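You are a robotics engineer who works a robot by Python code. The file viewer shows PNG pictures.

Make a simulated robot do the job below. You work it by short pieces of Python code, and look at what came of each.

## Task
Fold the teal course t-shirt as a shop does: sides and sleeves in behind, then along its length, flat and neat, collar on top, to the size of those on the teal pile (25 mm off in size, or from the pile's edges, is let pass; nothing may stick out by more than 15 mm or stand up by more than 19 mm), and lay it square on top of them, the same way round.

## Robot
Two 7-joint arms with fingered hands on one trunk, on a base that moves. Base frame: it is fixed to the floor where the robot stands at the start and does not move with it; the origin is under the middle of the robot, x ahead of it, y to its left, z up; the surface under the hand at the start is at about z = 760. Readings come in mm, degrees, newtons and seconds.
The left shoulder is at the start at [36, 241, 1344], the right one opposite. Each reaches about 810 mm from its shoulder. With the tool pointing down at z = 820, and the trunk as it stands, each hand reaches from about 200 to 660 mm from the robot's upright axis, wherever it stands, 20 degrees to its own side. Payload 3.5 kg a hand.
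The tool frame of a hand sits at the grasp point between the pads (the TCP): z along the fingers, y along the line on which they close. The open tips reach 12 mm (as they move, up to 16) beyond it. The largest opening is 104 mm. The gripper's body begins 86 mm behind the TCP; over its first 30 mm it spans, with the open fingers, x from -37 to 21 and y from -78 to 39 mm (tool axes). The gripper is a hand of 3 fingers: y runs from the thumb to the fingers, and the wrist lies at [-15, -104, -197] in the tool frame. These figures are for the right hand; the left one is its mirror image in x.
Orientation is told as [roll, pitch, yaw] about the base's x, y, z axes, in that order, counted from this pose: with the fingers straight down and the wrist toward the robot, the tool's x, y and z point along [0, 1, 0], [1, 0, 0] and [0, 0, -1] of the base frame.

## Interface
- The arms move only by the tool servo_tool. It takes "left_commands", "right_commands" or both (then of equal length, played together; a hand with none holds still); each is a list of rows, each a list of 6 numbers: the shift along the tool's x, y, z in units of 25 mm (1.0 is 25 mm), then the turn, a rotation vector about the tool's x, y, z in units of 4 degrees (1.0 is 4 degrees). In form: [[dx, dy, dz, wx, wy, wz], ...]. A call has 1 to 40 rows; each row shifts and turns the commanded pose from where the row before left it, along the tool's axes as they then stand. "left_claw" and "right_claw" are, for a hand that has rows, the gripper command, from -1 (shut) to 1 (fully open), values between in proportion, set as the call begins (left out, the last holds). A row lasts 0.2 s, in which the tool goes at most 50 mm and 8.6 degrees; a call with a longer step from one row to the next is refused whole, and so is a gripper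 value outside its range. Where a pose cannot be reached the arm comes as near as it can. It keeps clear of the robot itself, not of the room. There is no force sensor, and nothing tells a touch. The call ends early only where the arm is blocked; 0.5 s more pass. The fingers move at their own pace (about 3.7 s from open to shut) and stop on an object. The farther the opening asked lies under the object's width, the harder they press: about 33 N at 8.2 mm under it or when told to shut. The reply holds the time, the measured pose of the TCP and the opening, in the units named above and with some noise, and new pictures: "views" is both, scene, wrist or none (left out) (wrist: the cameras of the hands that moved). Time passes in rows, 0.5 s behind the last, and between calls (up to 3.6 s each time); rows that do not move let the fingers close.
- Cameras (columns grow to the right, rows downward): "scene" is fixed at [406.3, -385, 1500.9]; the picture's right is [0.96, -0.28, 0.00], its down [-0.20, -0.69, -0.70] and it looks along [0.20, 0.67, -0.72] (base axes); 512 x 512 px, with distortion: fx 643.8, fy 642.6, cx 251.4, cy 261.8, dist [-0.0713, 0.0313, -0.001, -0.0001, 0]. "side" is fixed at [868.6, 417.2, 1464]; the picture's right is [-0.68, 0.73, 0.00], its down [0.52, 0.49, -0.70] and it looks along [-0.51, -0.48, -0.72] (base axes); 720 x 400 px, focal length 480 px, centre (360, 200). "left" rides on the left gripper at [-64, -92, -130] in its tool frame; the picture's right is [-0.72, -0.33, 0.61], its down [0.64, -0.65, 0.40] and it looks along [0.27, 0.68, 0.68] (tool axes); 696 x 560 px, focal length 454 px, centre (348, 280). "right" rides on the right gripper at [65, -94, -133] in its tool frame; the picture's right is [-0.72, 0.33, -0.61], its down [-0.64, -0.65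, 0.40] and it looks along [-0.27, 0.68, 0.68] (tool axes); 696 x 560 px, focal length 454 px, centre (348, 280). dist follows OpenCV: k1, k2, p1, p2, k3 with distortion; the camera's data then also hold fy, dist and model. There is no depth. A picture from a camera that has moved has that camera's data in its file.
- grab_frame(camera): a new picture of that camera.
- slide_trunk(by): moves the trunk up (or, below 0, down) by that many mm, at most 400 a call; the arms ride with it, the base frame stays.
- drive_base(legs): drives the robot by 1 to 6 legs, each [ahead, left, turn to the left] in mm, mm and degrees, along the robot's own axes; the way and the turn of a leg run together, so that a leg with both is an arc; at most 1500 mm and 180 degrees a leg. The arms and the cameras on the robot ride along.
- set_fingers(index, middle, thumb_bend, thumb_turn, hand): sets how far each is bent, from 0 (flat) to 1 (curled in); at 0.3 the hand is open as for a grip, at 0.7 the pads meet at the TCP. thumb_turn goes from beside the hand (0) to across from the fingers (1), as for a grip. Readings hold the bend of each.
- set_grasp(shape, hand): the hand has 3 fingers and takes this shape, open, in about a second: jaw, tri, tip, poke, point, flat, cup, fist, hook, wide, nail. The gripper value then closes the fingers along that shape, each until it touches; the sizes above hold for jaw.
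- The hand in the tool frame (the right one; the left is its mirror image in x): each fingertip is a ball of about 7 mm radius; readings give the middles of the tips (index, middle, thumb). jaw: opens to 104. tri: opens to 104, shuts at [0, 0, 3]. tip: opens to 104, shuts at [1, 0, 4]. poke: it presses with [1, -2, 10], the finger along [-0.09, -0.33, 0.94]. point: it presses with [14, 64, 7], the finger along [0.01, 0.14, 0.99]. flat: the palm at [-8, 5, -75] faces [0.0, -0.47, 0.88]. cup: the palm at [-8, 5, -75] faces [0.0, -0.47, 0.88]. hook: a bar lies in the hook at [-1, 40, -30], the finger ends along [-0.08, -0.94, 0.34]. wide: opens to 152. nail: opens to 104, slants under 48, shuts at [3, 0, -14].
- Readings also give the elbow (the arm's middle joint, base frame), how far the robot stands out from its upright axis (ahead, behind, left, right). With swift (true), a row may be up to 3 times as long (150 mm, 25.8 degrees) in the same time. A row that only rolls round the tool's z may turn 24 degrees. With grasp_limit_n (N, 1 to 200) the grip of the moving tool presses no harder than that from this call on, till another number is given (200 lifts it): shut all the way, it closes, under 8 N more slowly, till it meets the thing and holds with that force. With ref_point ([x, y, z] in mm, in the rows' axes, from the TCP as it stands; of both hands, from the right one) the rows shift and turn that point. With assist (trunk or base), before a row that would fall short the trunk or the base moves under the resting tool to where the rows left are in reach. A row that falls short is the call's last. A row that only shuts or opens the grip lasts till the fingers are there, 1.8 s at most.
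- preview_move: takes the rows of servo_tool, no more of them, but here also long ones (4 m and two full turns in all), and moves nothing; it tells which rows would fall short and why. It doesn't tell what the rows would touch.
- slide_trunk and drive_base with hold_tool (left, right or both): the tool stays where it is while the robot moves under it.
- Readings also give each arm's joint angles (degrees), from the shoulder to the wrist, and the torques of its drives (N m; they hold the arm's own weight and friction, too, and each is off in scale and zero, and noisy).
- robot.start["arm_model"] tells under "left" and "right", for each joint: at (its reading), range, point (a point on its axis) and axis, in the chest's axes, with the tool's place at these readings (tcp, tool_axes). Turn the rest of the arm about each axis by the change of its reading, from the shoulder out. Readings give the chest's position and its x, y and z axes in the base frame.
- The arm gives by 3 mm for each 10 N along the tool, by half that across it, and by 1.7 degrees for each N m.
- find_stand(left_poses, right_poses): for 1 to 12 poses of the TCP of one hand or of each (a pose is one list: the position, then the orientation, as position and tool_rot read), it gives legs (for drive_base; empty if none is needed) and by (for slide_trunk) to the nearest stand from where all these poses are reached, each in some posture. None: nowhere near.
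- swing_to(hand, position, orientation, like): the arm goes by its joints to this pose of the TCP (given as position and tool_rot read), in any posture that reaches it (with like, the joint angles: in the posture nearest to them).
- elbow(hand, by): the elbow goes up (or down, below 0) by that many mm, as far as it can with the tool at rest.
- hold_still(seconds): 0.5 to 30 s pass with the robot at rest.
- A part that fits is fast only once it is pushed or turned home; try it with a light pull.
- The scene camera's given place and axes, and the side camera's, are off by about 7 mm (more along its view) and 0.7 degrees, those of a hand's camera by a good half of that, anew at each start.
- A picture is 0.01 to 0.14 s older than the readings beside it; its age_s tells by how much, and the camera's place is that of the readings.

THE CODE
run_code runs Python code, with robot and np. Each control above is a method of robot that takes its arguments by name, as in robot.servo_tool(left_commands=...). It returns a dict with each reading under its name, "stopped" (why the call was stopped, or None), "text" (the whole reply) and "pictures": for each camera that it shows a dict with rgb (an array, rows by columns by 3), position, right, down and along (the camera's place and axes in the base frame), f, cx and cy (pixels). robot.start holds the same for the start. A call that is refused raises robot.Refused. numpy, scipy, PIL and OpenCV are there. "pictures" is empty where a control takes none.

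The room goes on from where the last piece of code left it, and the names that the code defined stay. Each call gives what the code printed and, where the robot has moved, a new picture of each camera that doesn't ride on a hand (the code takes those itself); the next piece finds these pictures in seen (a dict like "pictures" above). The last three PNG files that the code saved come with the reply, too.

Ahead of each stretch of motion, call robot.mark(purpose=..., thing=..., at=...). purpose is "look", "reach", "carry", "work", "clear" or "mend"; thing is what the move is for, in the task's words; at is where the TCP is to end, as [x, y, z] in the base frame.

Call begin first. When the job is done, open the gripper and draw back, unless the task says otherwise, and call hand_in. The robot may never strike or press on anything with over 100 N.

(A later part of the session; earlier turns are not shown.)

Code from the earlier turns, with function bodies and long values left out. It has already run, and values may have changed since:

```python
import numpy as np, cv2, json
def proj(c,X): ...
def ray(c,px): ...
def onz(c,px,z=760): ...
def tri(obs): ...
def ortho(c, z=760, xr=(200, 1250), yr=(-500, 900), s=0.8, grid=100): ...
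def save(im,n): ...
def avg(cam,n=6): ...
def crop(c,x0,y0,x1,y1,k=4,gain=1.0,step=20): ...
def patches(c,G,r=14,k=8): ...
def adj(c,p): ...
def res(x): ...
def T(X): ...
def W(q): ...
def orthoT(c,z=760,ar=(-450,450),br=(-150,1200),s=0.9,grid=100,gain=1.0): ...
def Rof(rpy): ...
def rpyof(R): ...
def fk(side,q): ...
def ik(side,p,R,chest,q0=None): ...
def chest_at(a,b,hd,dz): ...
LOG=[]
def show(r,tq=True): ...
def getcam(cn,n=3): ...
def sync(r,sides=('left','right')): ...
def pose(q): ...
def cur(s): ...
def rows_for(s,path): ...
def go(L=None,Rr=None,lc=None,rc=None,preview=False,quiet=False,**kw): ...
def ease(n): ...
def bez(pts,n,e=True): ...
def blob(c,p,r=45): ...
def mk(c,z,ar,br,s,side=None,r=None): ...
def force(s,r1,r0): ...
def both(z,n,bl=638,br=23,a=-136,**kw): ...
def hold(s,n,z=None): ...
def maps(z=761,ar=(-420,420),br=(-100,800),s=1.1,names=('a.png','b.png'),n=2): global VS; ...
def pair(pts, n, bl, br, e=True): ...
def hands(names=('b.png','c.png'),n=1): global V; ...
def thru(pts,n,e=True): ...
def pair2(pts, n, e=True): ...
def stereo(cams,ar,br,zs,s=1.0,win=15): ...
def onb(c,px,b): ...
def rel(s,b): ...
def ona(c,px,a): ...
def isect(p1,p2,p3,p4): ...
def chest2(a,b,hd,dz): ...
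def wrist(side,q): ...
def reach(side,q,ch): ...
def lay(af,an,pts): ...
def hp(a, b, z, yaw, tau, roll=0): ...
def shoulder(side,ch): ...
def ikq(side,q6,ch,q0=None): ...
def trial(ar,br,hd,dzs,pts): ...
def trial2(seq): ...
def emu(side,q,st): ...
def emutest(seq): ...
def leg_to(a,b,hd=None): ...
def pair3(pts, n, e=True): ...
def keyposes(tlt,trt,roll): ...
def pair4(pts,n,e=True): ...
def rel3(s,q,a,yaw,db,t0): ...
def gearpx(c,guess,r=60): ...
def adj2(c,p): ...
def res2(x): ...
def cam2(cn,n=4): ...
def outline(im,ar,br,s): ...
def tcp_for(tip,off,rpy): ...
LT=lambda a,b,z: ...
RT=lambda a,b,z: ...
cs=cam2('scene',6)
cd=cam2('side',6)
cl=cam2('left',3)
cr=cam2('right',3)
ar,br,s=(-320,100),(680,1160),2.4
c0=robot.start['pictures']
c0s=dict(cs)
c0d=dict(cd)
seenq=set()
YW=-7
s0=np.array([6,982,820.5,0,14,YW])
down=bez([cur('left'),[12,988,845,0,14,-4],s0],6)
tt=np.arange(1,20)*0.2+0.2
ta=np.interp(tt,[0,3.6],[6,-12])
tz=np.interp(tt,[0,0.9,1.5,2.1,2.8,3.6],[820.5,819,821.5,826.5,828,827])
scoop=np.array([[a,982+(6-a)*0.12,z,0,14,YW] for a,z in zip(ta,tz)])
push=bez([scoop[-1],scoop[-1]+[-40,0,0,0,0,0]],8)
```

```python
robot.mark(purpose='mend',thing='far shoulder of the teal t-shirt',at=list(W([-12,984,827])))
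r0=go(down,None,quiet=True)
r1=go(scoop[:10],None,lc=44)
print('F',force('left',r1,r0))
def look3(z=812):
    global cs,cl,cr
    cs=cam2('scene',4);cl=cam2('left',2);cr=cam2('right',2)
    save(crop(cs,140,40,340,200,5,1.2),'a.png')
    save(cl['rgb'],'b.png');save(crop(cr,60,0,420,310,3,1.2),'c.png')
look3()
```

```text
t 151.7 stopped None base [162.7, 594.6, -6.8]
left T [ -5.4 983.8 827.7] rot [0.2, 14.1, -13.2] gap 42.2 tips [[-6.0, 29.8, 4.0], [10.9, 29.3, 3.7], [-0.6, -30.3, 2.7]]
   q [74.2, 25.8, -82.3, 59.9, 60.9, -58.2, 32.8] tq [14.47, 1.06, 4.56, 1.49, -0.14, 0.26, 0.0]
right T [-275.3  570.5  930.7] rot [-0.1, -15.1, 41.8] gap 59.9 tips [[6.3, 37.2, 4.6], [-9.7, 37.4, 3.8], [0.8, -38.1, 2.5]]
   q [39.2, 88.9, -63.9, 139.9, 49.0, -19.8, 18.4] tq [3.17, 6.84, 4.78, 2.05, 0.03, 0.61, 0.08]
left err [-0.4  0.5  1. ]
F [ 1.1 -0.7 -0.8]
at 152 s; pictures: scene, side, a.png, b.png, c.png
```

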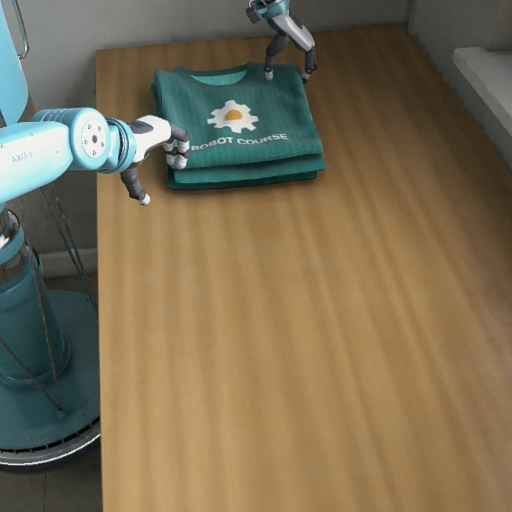

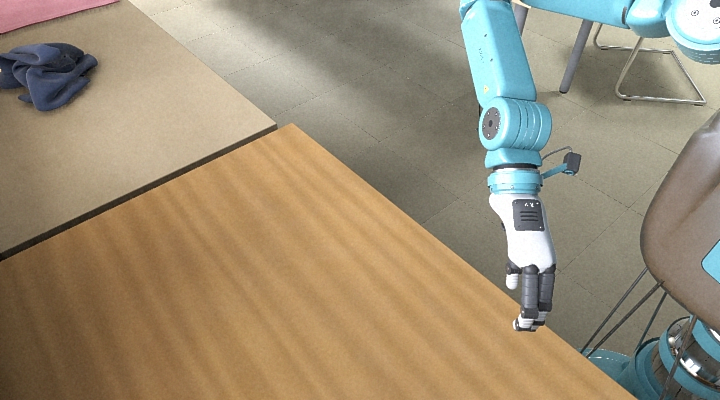

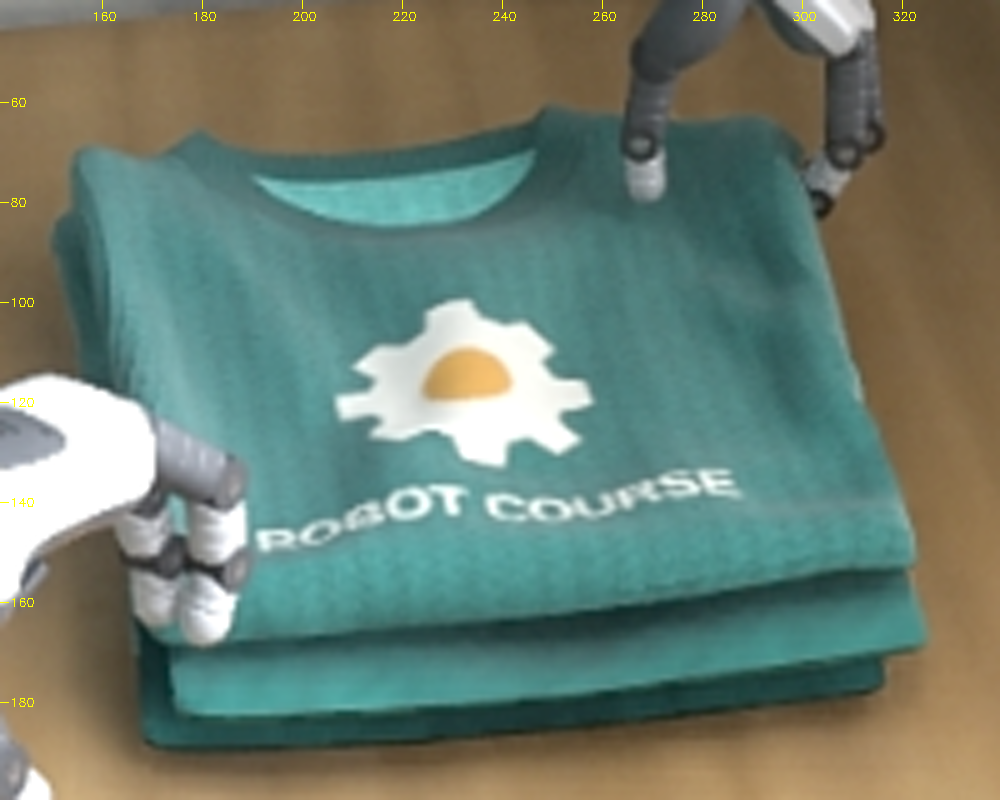

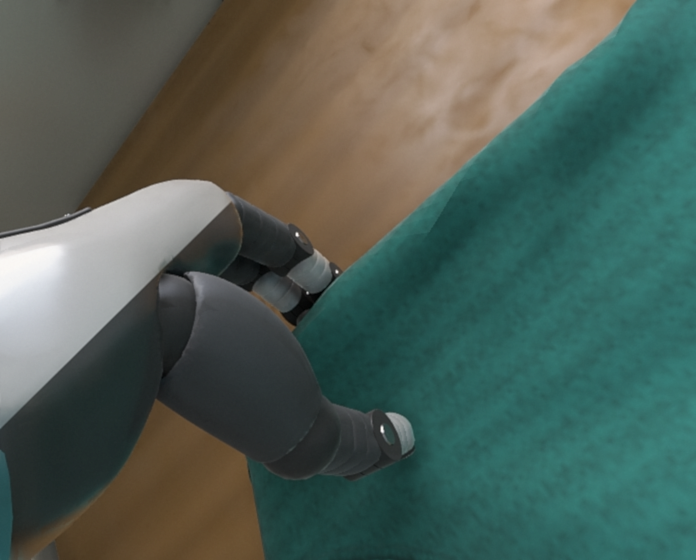

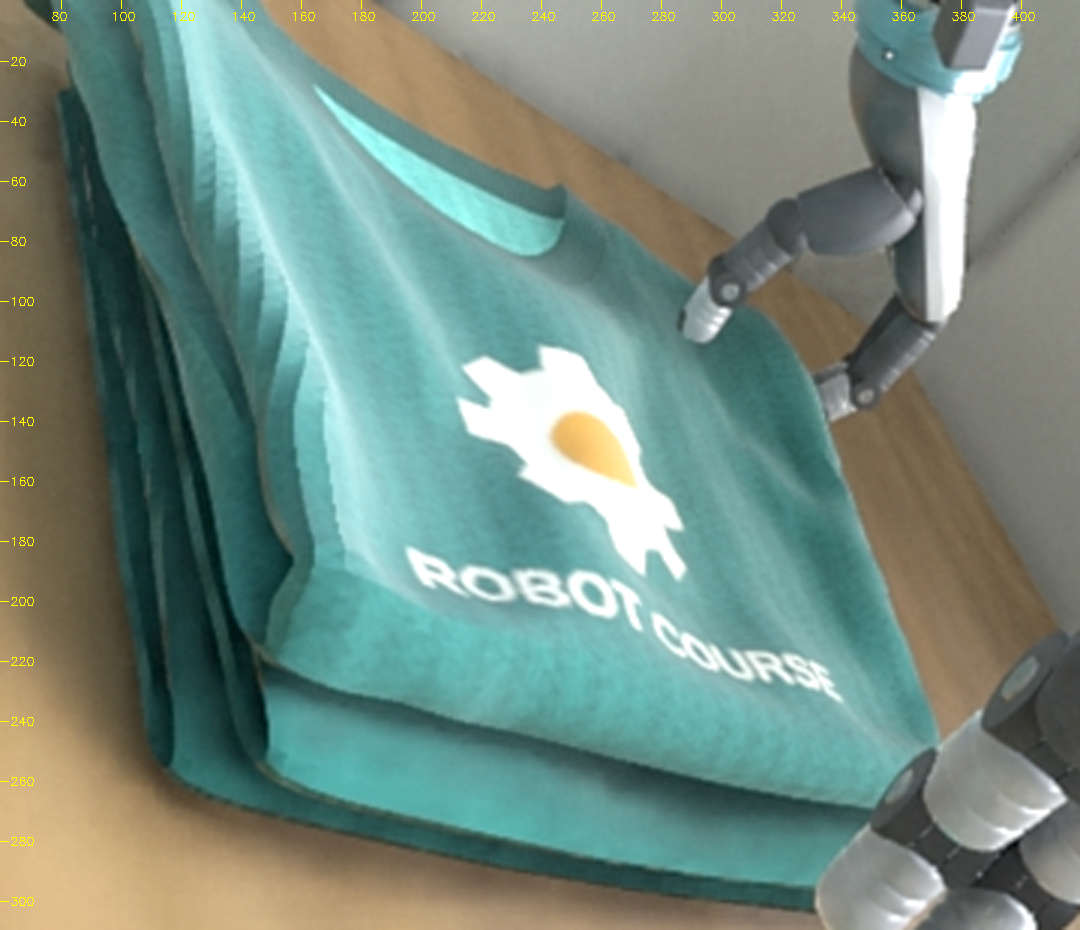

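```python
r2=go(scoop[10:],None,lc=0)
print('F',force('left',r2,r1))
look3()
```

```text
t 154.0 stopped None base [162.7, 594.6, -6.8]
left T [-12.4 984.6 827.8] rot [0.2, 14.2, -13.2] gap 0.0 tips [[-6.7, 6.3, 4.9], [10.7, 5.2, 5.2], [0.6, -11.8, 4.7]]
   q [73.9, 27.3, -82.4, 63.0, 60.1, -58.8, 34.5] tq [14.05, 0.41, 4.63, 1.29, -0.13, 0.25, -0.03]
right T [-275.3  570.5  930.7] rot [-0.1, -15.1, 41.8] gap 59.9 tips [[6.3, 37.2, 4.6], [-9.7, 37.4, 3.8], [0.8, -38.1, 2.5]]
   q [39.2, 88.9, -63.9, 139.9, 49.0, -19.8, 18.4] tq [3.37, 6.81, 5.19, 2.48, 0.0, 0.6, 0.09]
left err [-0.4  0.4  0.8]
F [-0.2  0.5  0.9]
at 154 s; pictures: scene, side, a.png, b.png, c.png
```

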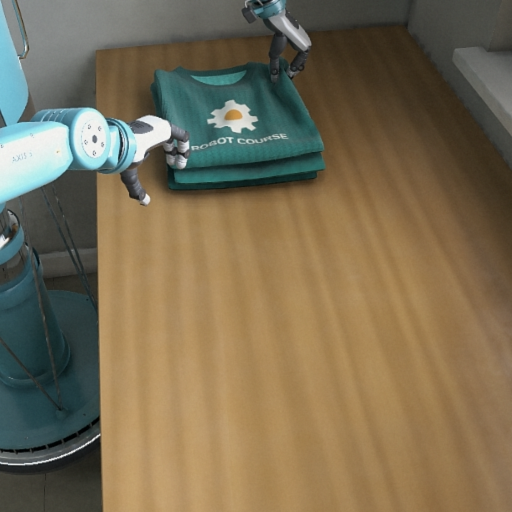

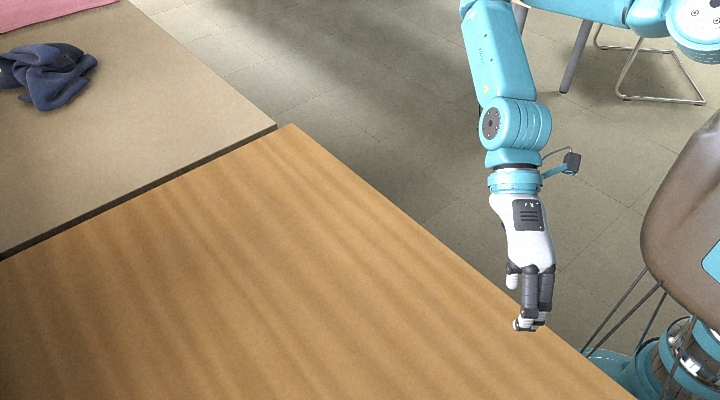

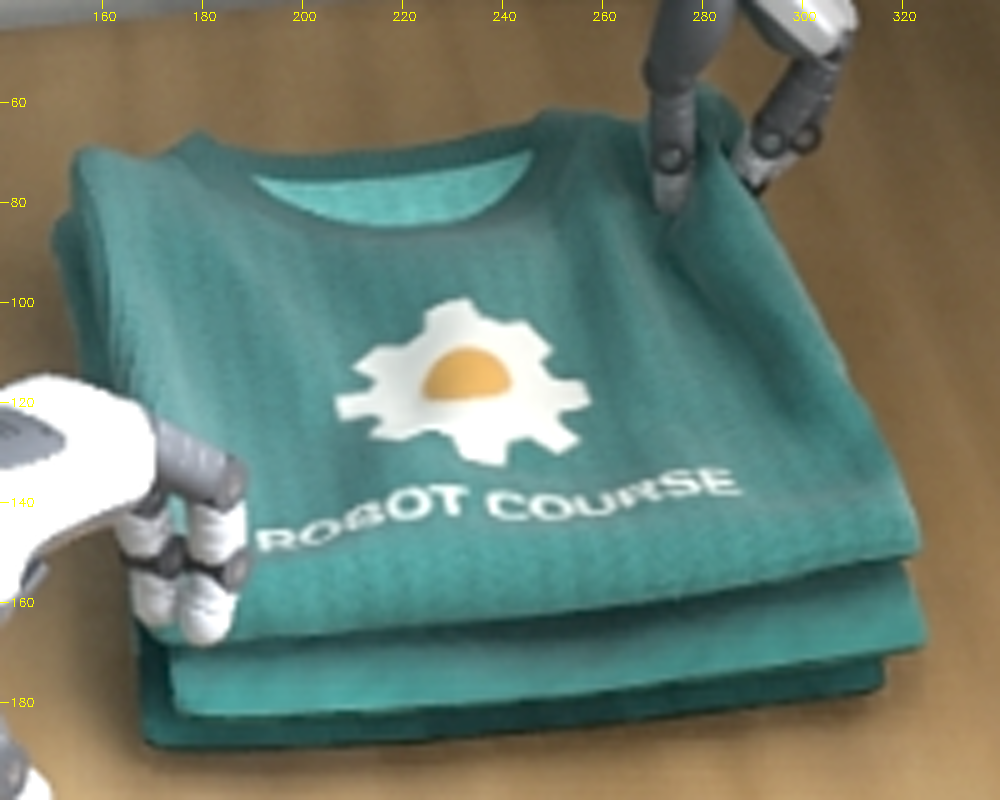

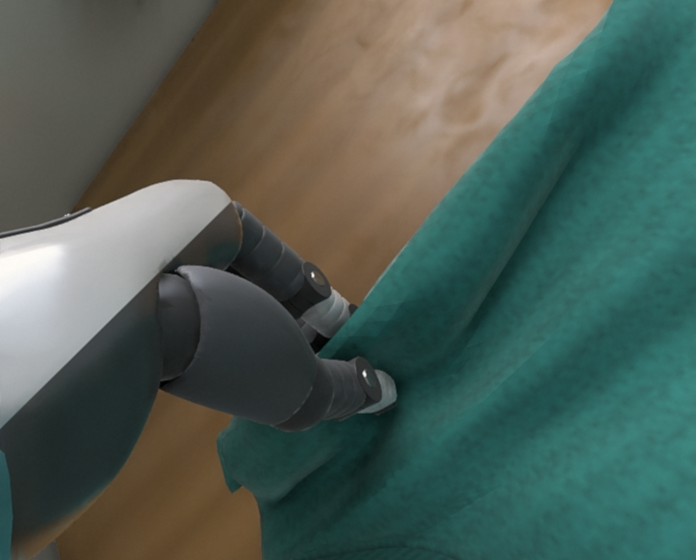

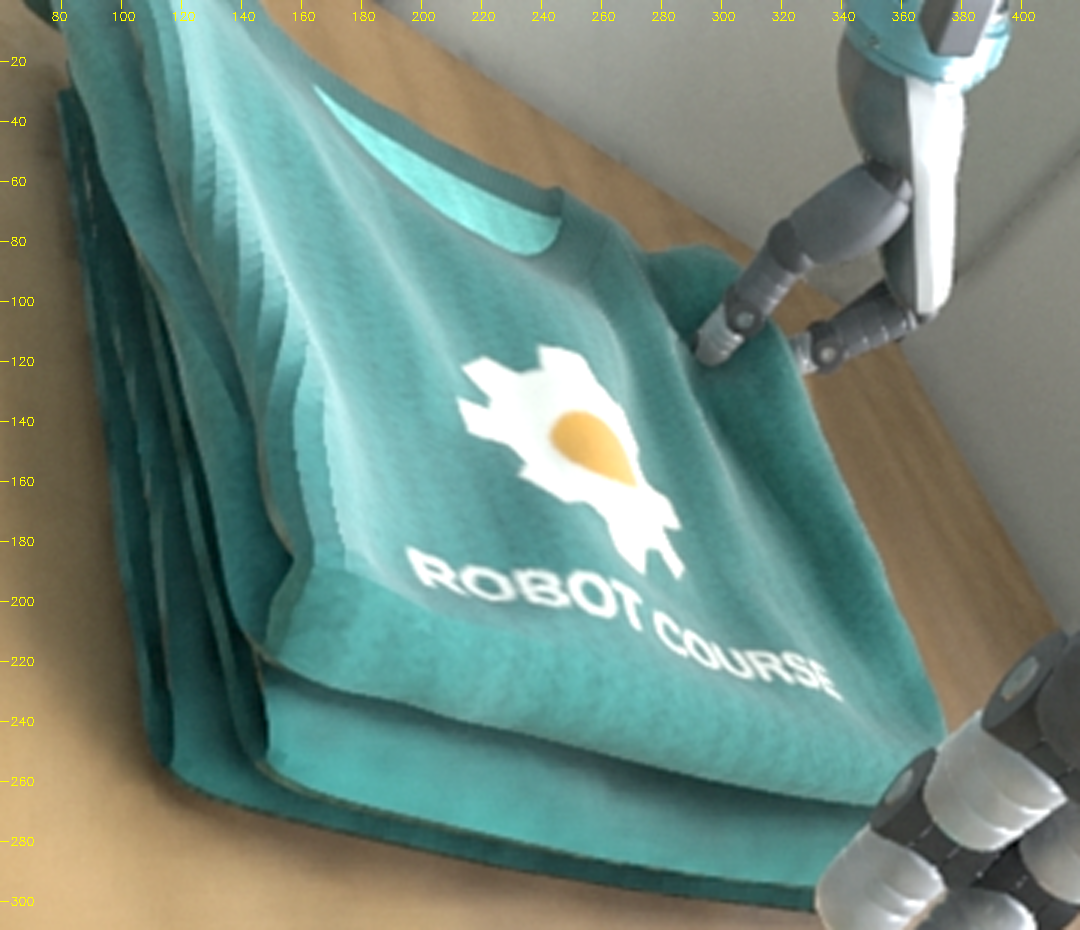

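```python
VA=dict(s=cs,l=cl,r=cr)
q=cur('left')
robot.mark(purpose='mend',thing='far shoulder of the teal t-shirt',at=list(W([q[0]-22,q[1],q[2]-1])))
r3=go(bez([q,q+[-22,0,-1,0,0,0]],6),None)
print('F',force('left',r3,r2))
look3()
```

```text
t 156.0 stopped None base [162.7, 594.6, -6.8]
left T [-34.5 984.6 826.9] rot [0.2, 14.1, -13.3] gap 0.0 tips [[-5.6, 5.7, 5.7], [10.3, 4.7, 4.0], [-0.9, -11.3, 4.0]]
   q [73.7, 31.4, -84.5, 71.6, 58.3, -59.4, 40.2] tq [12.69, 1.41, 4.82, 1.63, -0.18, 0.12, 0.05]
right T [-275.3  570.5  930.6] rot [-0.1, -15.1, 41.8] gap 59.9 tips [[6.3, 37.2, 4.6], [-9.7, 37.4, 3.8], [0.8, -38.1, 2.5]]
   q [39.2, 88.9, -63.9, 139.9, 49.0, -19.8, 18.4] tq [3.33, 7.05, 5.2, 2.3, 0.01, 0.65, 0.05]
left err [-0.5  0.4  0.9]
F [ 0.3 -0.6  1.3]
at 156 s; pictures: scene, side, a.png, b.png, c.png
```

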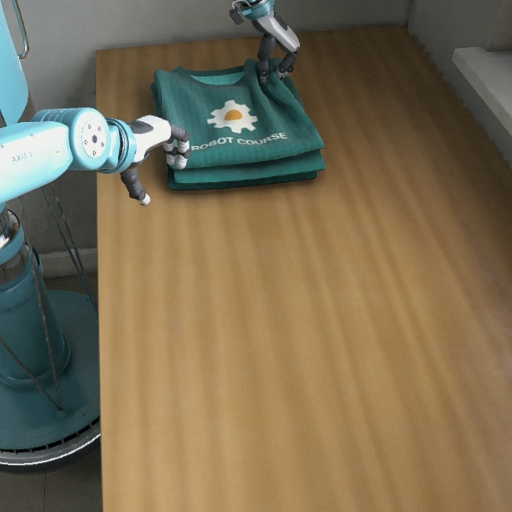

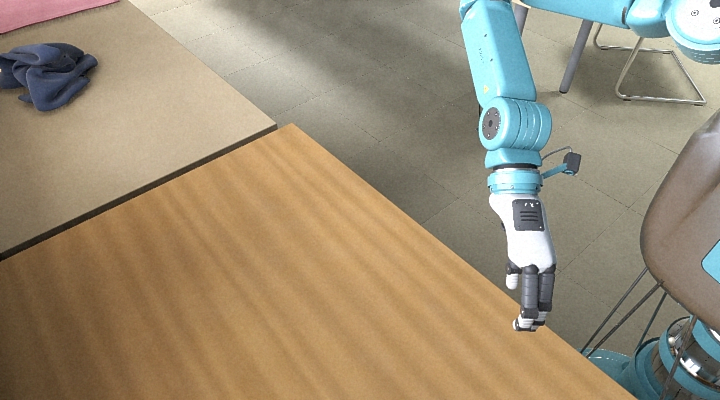

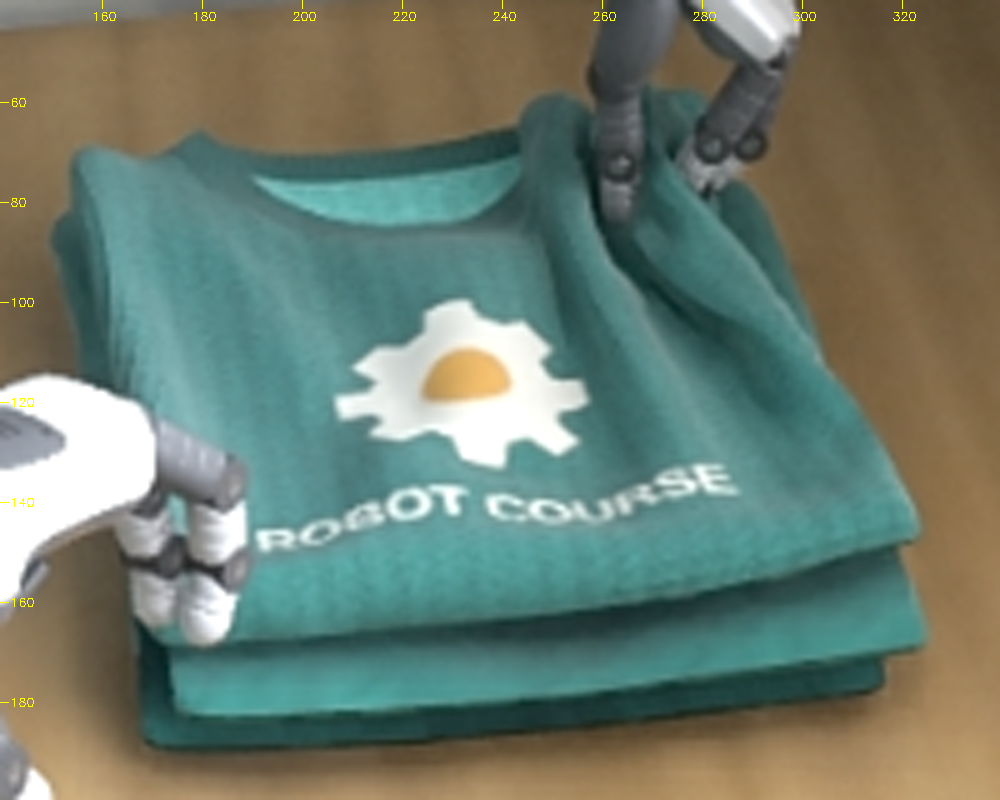

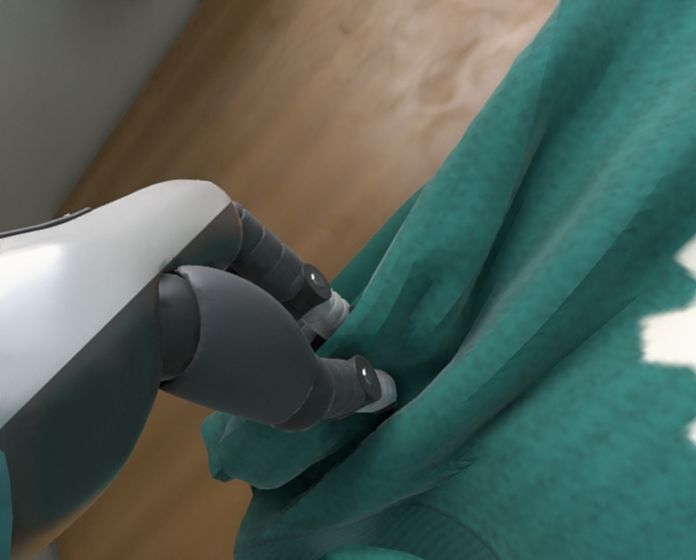

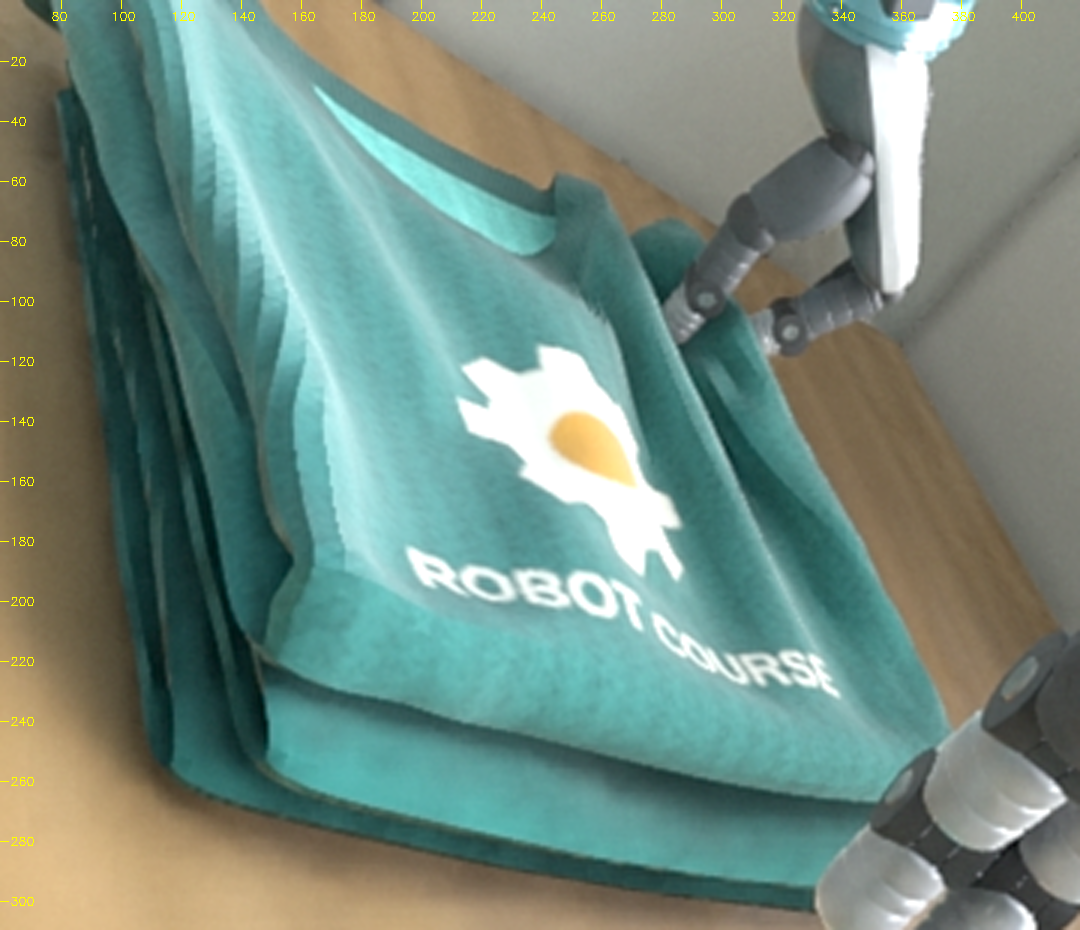

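```python
VB=dict(s=cs,l=cl,r=cr)
ar,br,s=(-320,100),(680,1160),2.4
save(outline(orthoT(cs,789,ar,br,s,50,1.3),ar,br,s),'a.png')
ar2,br2=(-200,80),(700,1120)
save(outline(orthoT(cl,800,ar2,br2,2.6,50,1.5),ar2,br2,2.6),'b.png')
save(outline(orthoT(cr,812,ar,br,s,50,1.1),ar,br,s),'c.png')
```

```text
at 156 s; pictures: a.png, b.png, c.png
```

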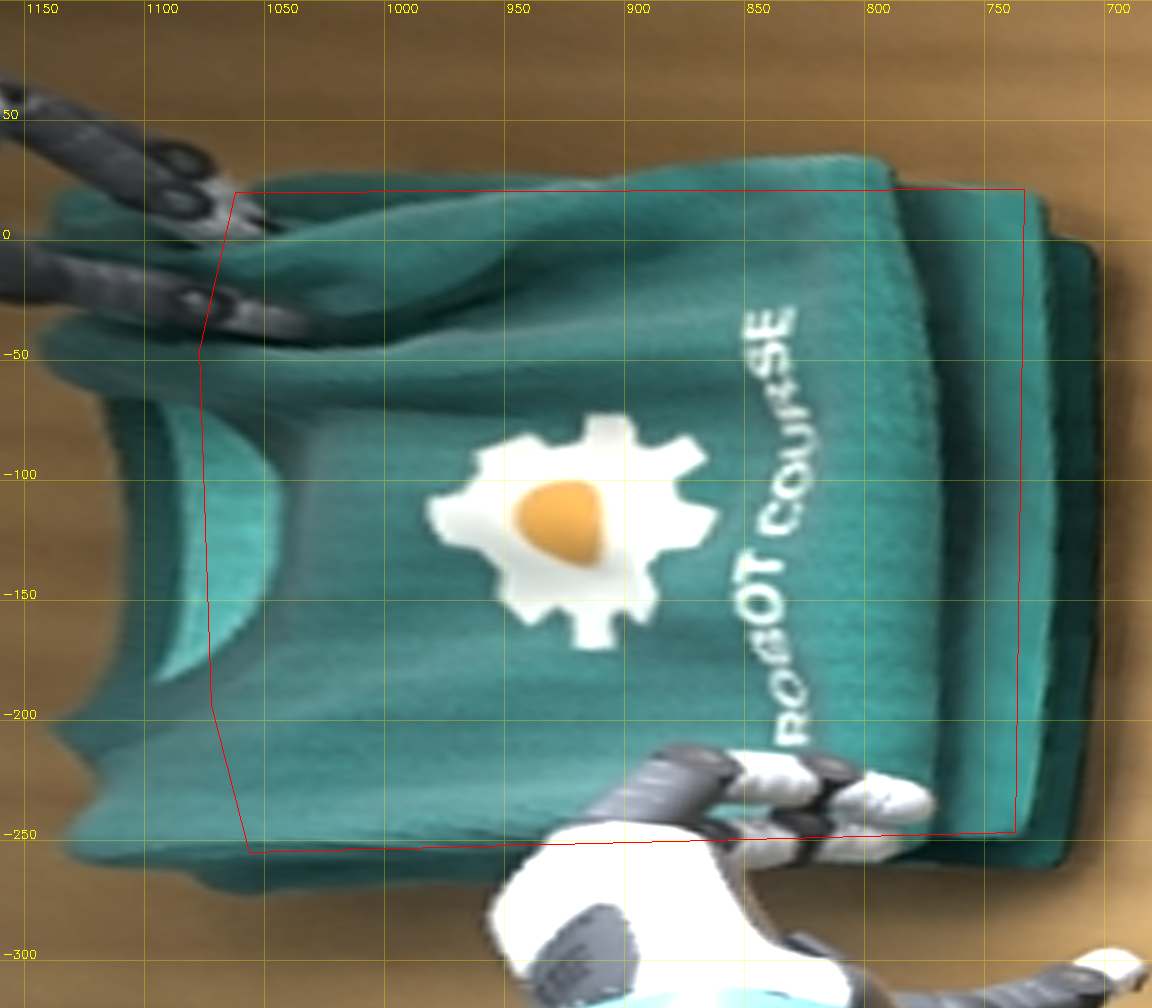

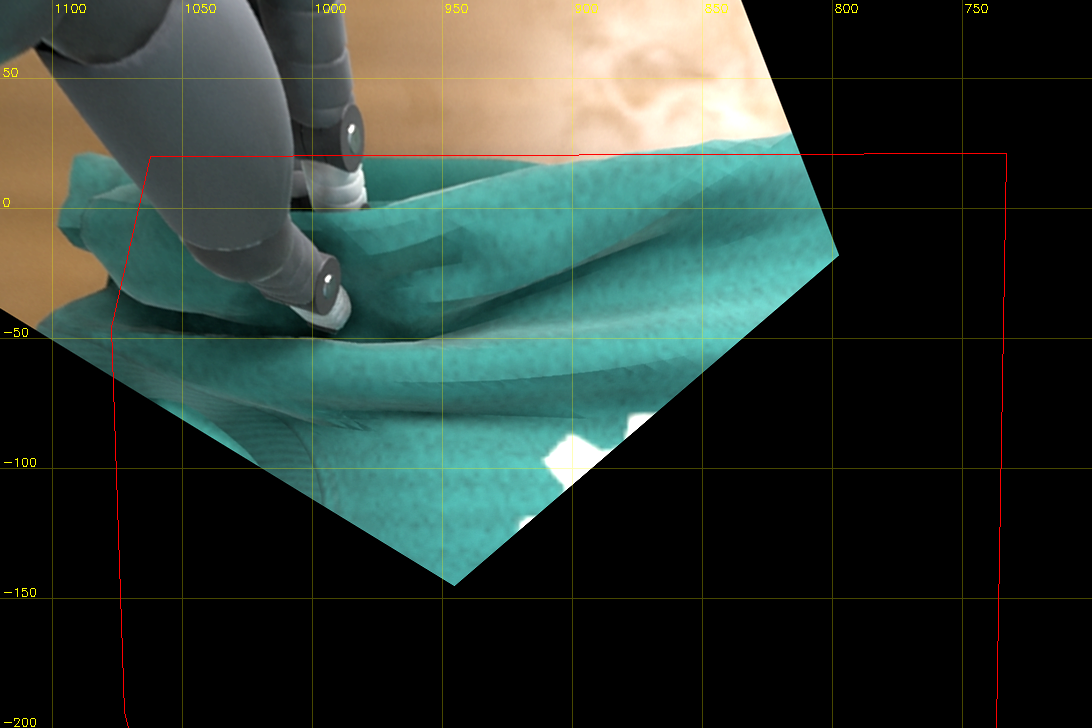

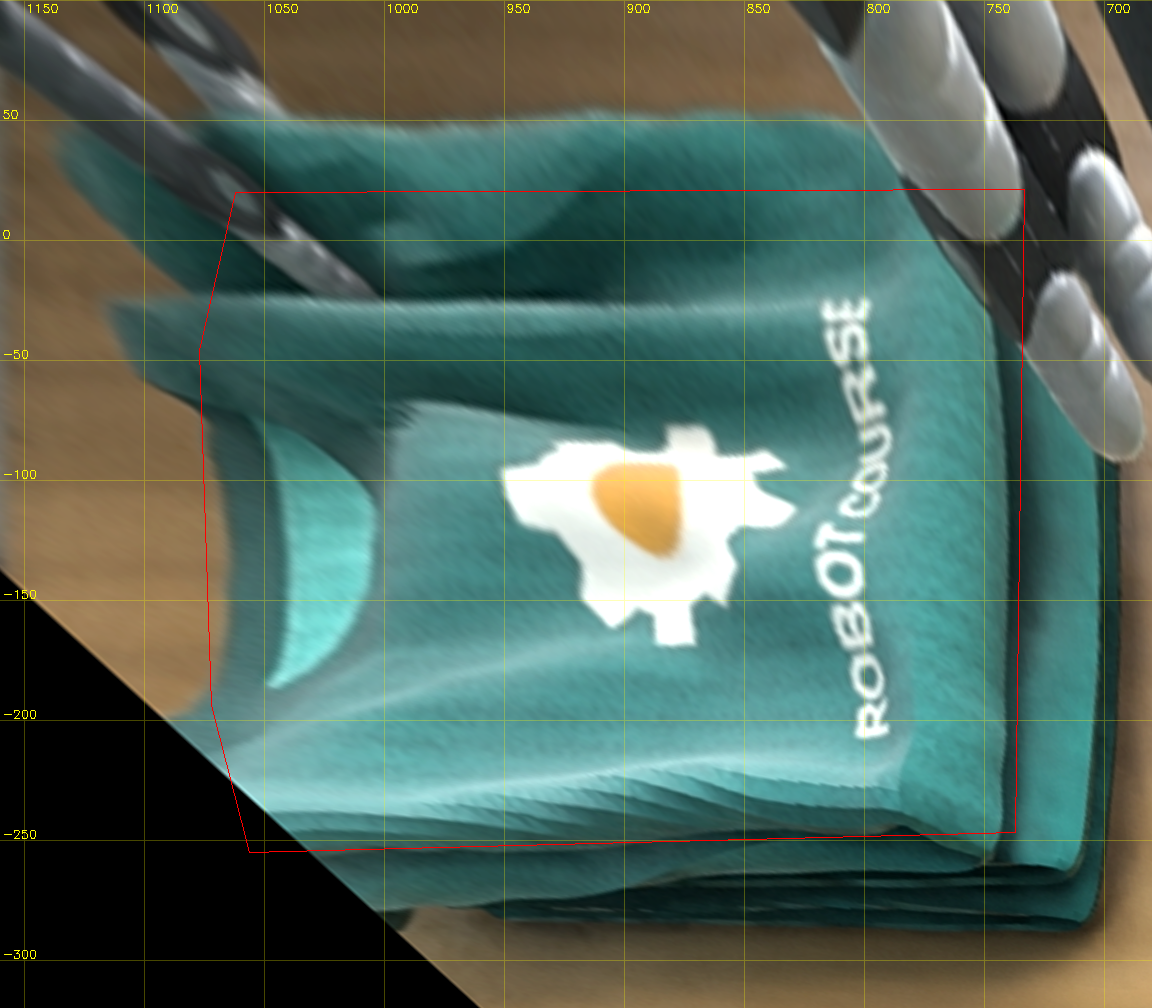

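```python
def raysec(c,pts,b):
    # pts: list of (a,b,z) along a silhouette as seen in an ortho; returns a 2D line in the plane b
    Cc=T(c['position']);P_=np.array(pts,float);n=np.cross(P_[0]-Cc,P_[1]-Cc)
    return np.array([n[0],n[2],n[1]*b-n@Cc])
def X2(l1,l2):
    x=np.cross(l1,l2);return (x[:2]/x[2]).round(1)
print(T(cl['position']),T(cr['position']))
# crease
lL=raysec(cl,[(-1,995,800),(1,975,800)],985);lR=raysec(cr,[(50,1070,812),(48,1030,812)],985);lS=raysec(cs,[(0,1060,789),(6,1030,789)],985)
print('crease',X2(lL,lR),X2(lL,lS),X2(lR,lS))
for b,al,a_s in((1040,-50,-36),(985,-52,-45),(920,-46,-43)):
    lL=raysec(cl,[(al,b+10,800),(al,b-10,800)],b);lR=raysec(cr,[(-26,1070,812),(-27,930,812)],b)
    print('ridge',b,X2(lL,lR))
```

```text
[-104.6  924.7  985.3] [-403.7  521.1 1033.2]
crease [-30.9 851.8] [-33.  855.3] [-30.2 851.4]
ridge 1040 [-59.3 831.6]
ridge 985 [-61.2 832.5]
ridge 920 [-55.  828.5]
at 156 s; pictures: none, as the robot has not moved
```

```python
q=cur('left')
robot.mark(purpose='mend',thing='far shoulder of the teal t-shirt',at=list(W([q[0]+32,q[1],q[2]])))
go(bez([q,q+[10,0,0,0,0,0]],3),None,quiet=True)
q=cur('left')
r4=go(bez([q,q+[11,-1,-2,0,0,0],q+[22,-2,0,0,0,0]],9,e=False),None,lc=54)
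print('F',force('left',r4,r3))
look3()
```

```text
t 159.3 stopped None base [162.7, 594.6, -6.8]
left T [ -2.5 982.3 826.6] rot [0.1, 14.2, -13.3] gap 53.8 tips [[-5.5, 32.6, 4.7], [11.1, 34.2, 4.8], [-0.8, -34.3, 2.9]]
   q [74.6, 24.9, -82.9, 58.2, 61.8, -57.7, 32.1] tq [14.8, 0.26, 4.81, 1.04, -0.15, 0.43, 0.04]
right T [-275.3  570.5  930.7] rot [-0.1, -15.1, 41.8] gap 59.9 tips [[6.3, 37.2, 4.6], [-9.7, 37.4, 3.8], [0.8, -38.1, 2.5]]
   q [39.2, 88.9, -63.9, 139.9, 49.0, -19.8, 18.4] tq [3.32, 6.77, 5.16, 2.38, 0.01, 0.61, 0.08]
left err [-0.5  0.2  0.6]
F [-1.   0.7 -2. ]
at 159 s; pictures: scene, side, a.png, b.png, c.png
```

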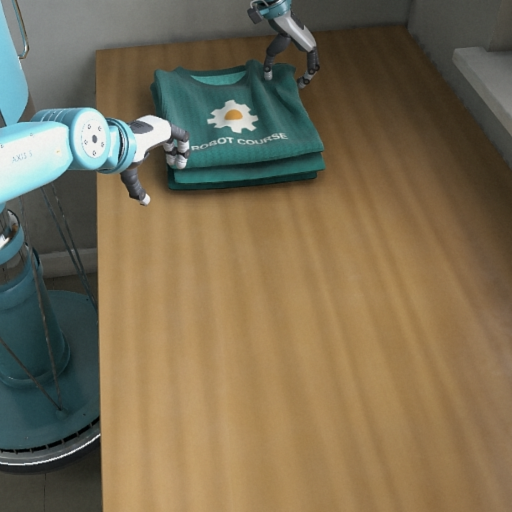

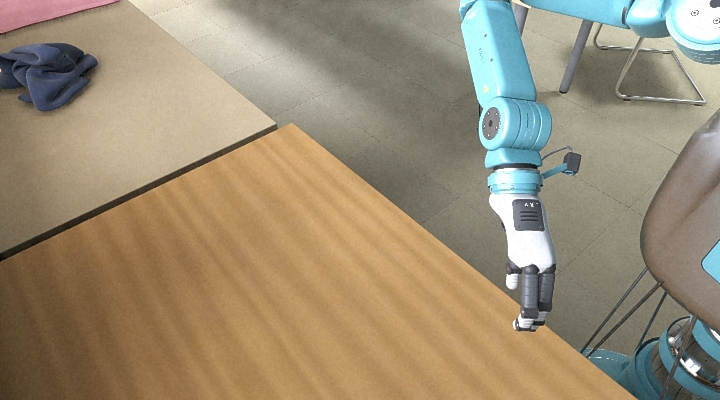

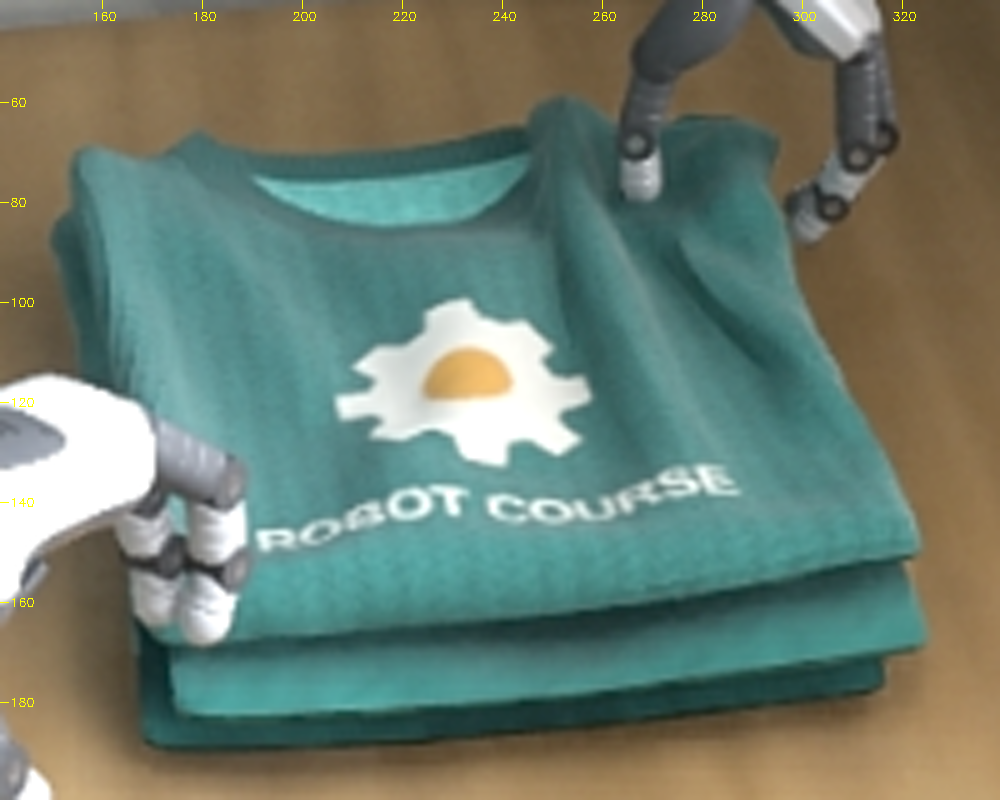

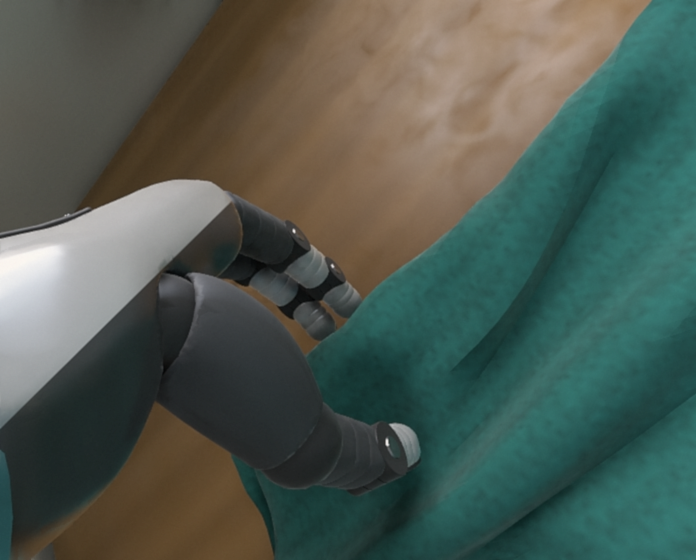

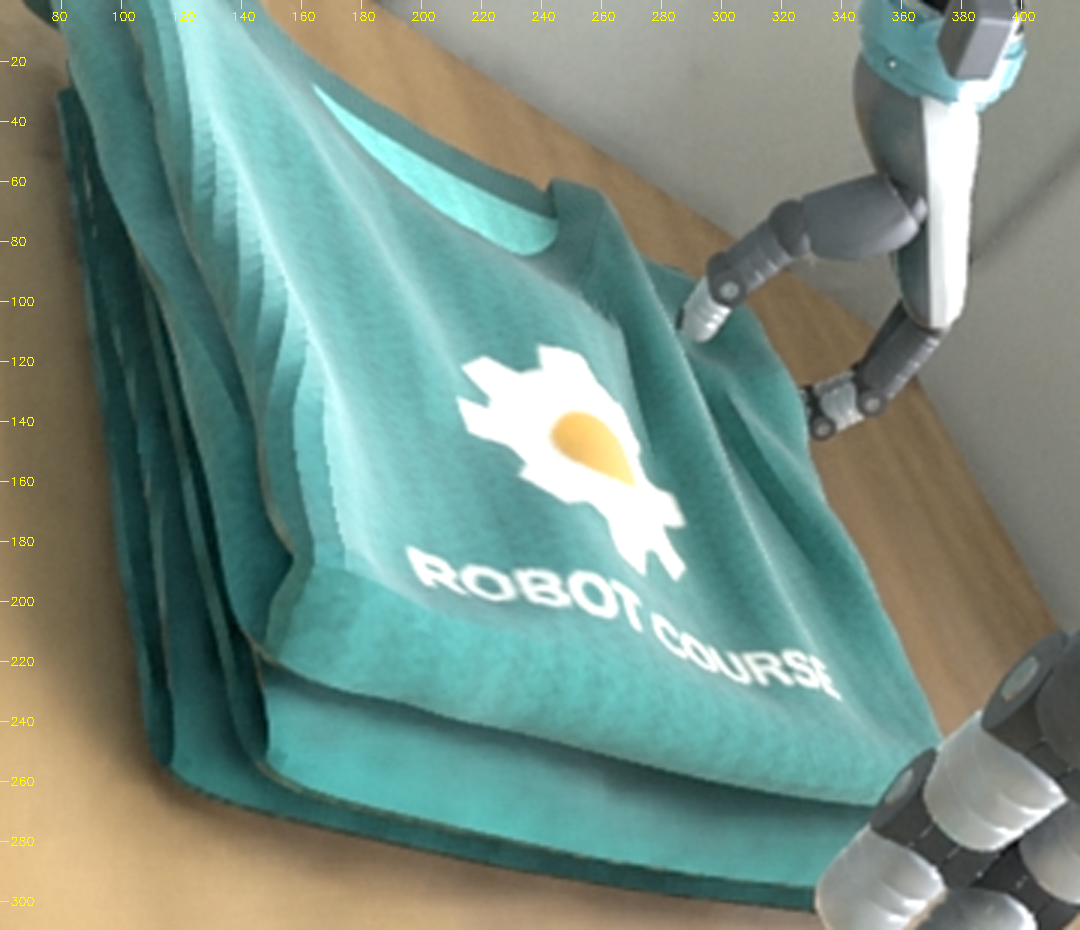

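```python
VC=dict(s=cs,l=cl,r=cr)
def orth3(z=812):
    save(outline(orthoT(cs,z,ar,br,s,50,1.3),ar,br,s),'a.png')
    save(outline(orthoT(cl,z,ar2,br2,2.6,50,1.5),ar2,br2,2.6),'b.png')
    save(outline(orthoT(cr,z,ar,br,s,50,1.1),ar,br,s),'c.png')
orth3();print(T(cl['position']))
```

```text
[-72.5 922.3 985. ]
at 159 s; pictures: a.png, b.png, c.png
```

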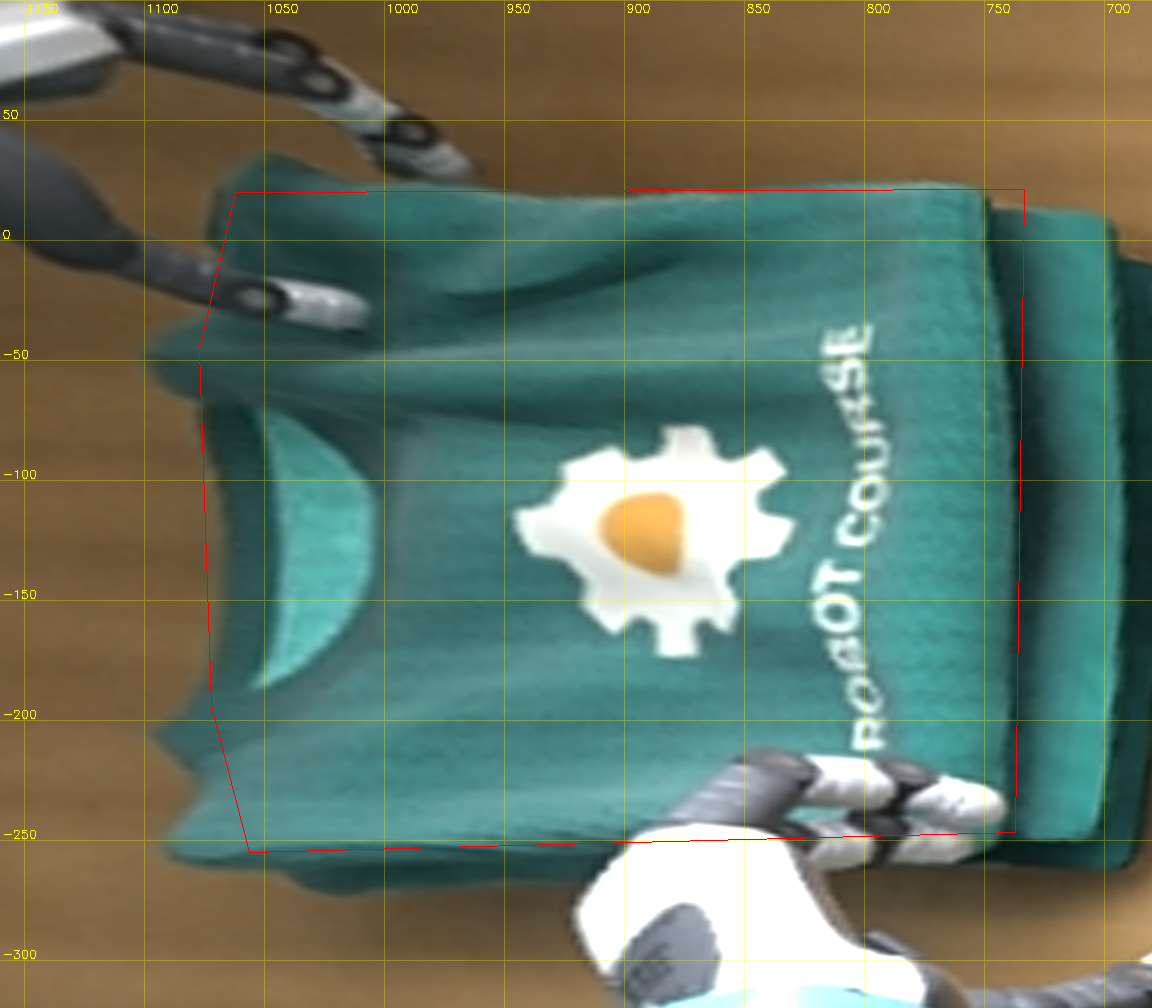

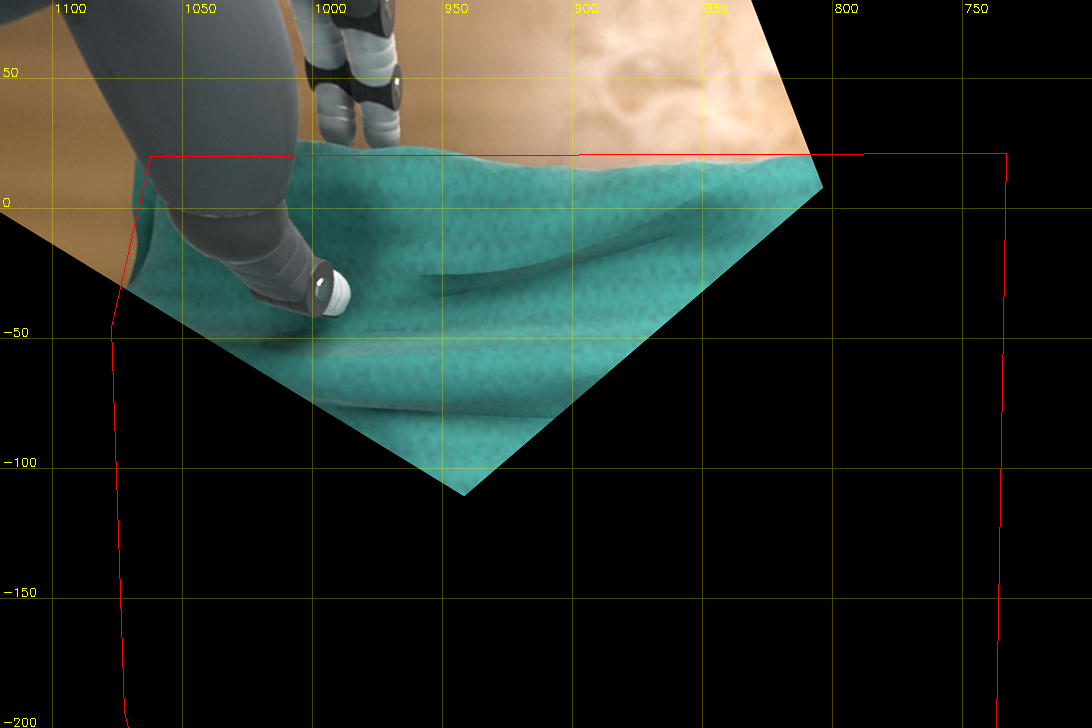

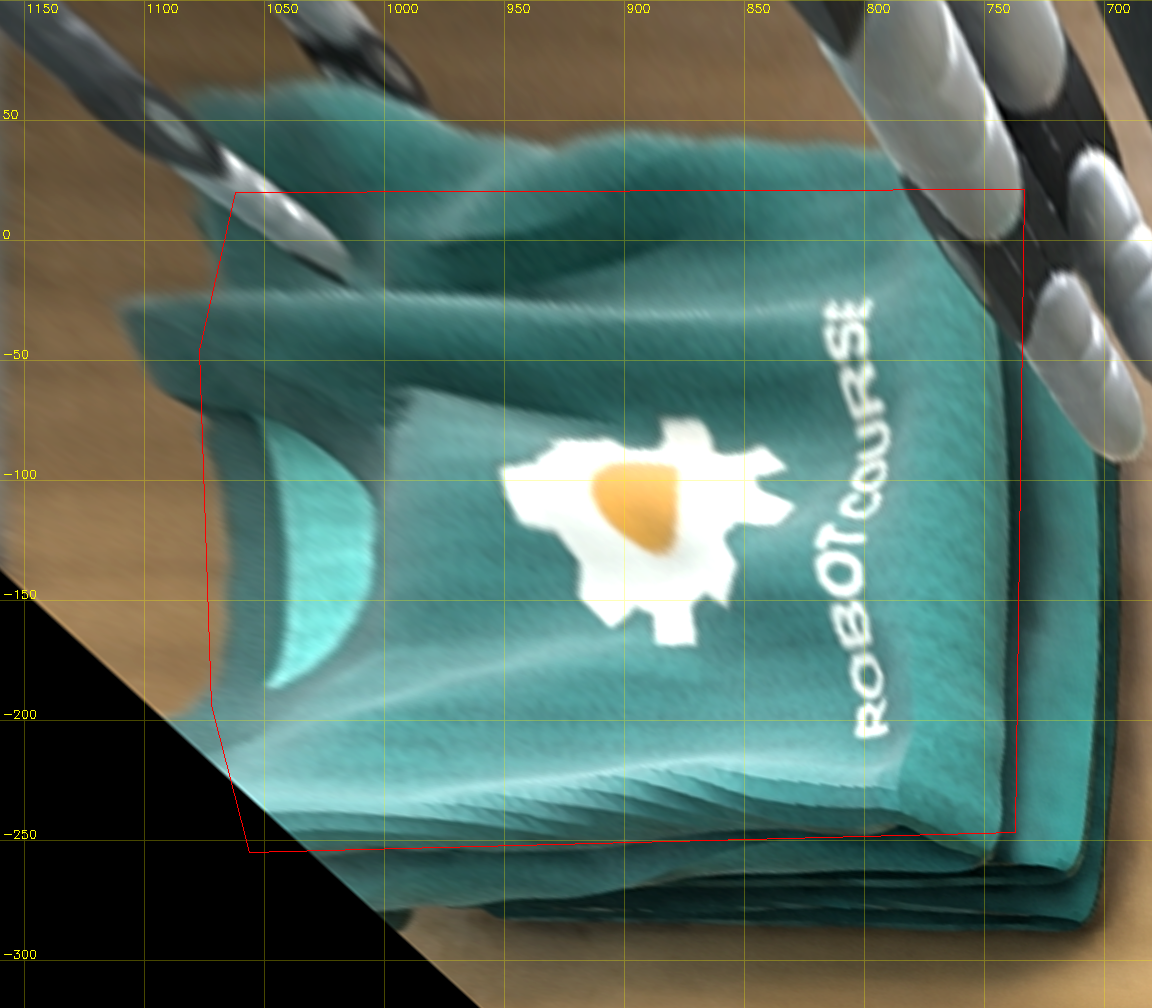

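```python
q=cur('left')
robot.mark(purpose='mend',thing='wave in the teal t-shirt by the collar',at=list(W([5,990,880])))
r5=go(bez([q,q+[10,0,12,0,0,0],[5,990,880,0,14,-4]],7),None,lc=90)
look3();VD=dict(s=cs,l=cam2('left',6),r=cam2('right',6))
```

```text
t 161.1 stopped None base [162.7, 594.6, -6.8]
left T [  5.  990.4 880.3] rot [0.1, 14.0, -10.4] gap 92.2 tips [[-5.7, 52.3, 3.5], [11.1, 52.2, 5.3], [-0.2, -53.1, 2.7]]
   q [79.0, 27.5, -80.6, 62.7, 62.5, -64.4, 34.8] tq [15.04, 0.11, 5.05, 1.11, -0.04, 0.29, 0.0]
right T [-275.3  570.5  930.7] rot [-0.1, -15.1, 41.8] gap 59.9 tips [[6.3, 37.2, 4.6], [-9.7, 37.4, 3.8], [0.8, -38.1, 2.5]]
   q [39.2, 88.9, -63.9, 139.9, 49.0, -19.8, 18.4] tq [3.23, 6.57, 5.21, 2.33, -0.05, 0.56, 0.06]
left err [0.  0.4 0.3]
at 161 s; pictures: scene, side, a.png, b.png, c.png
```

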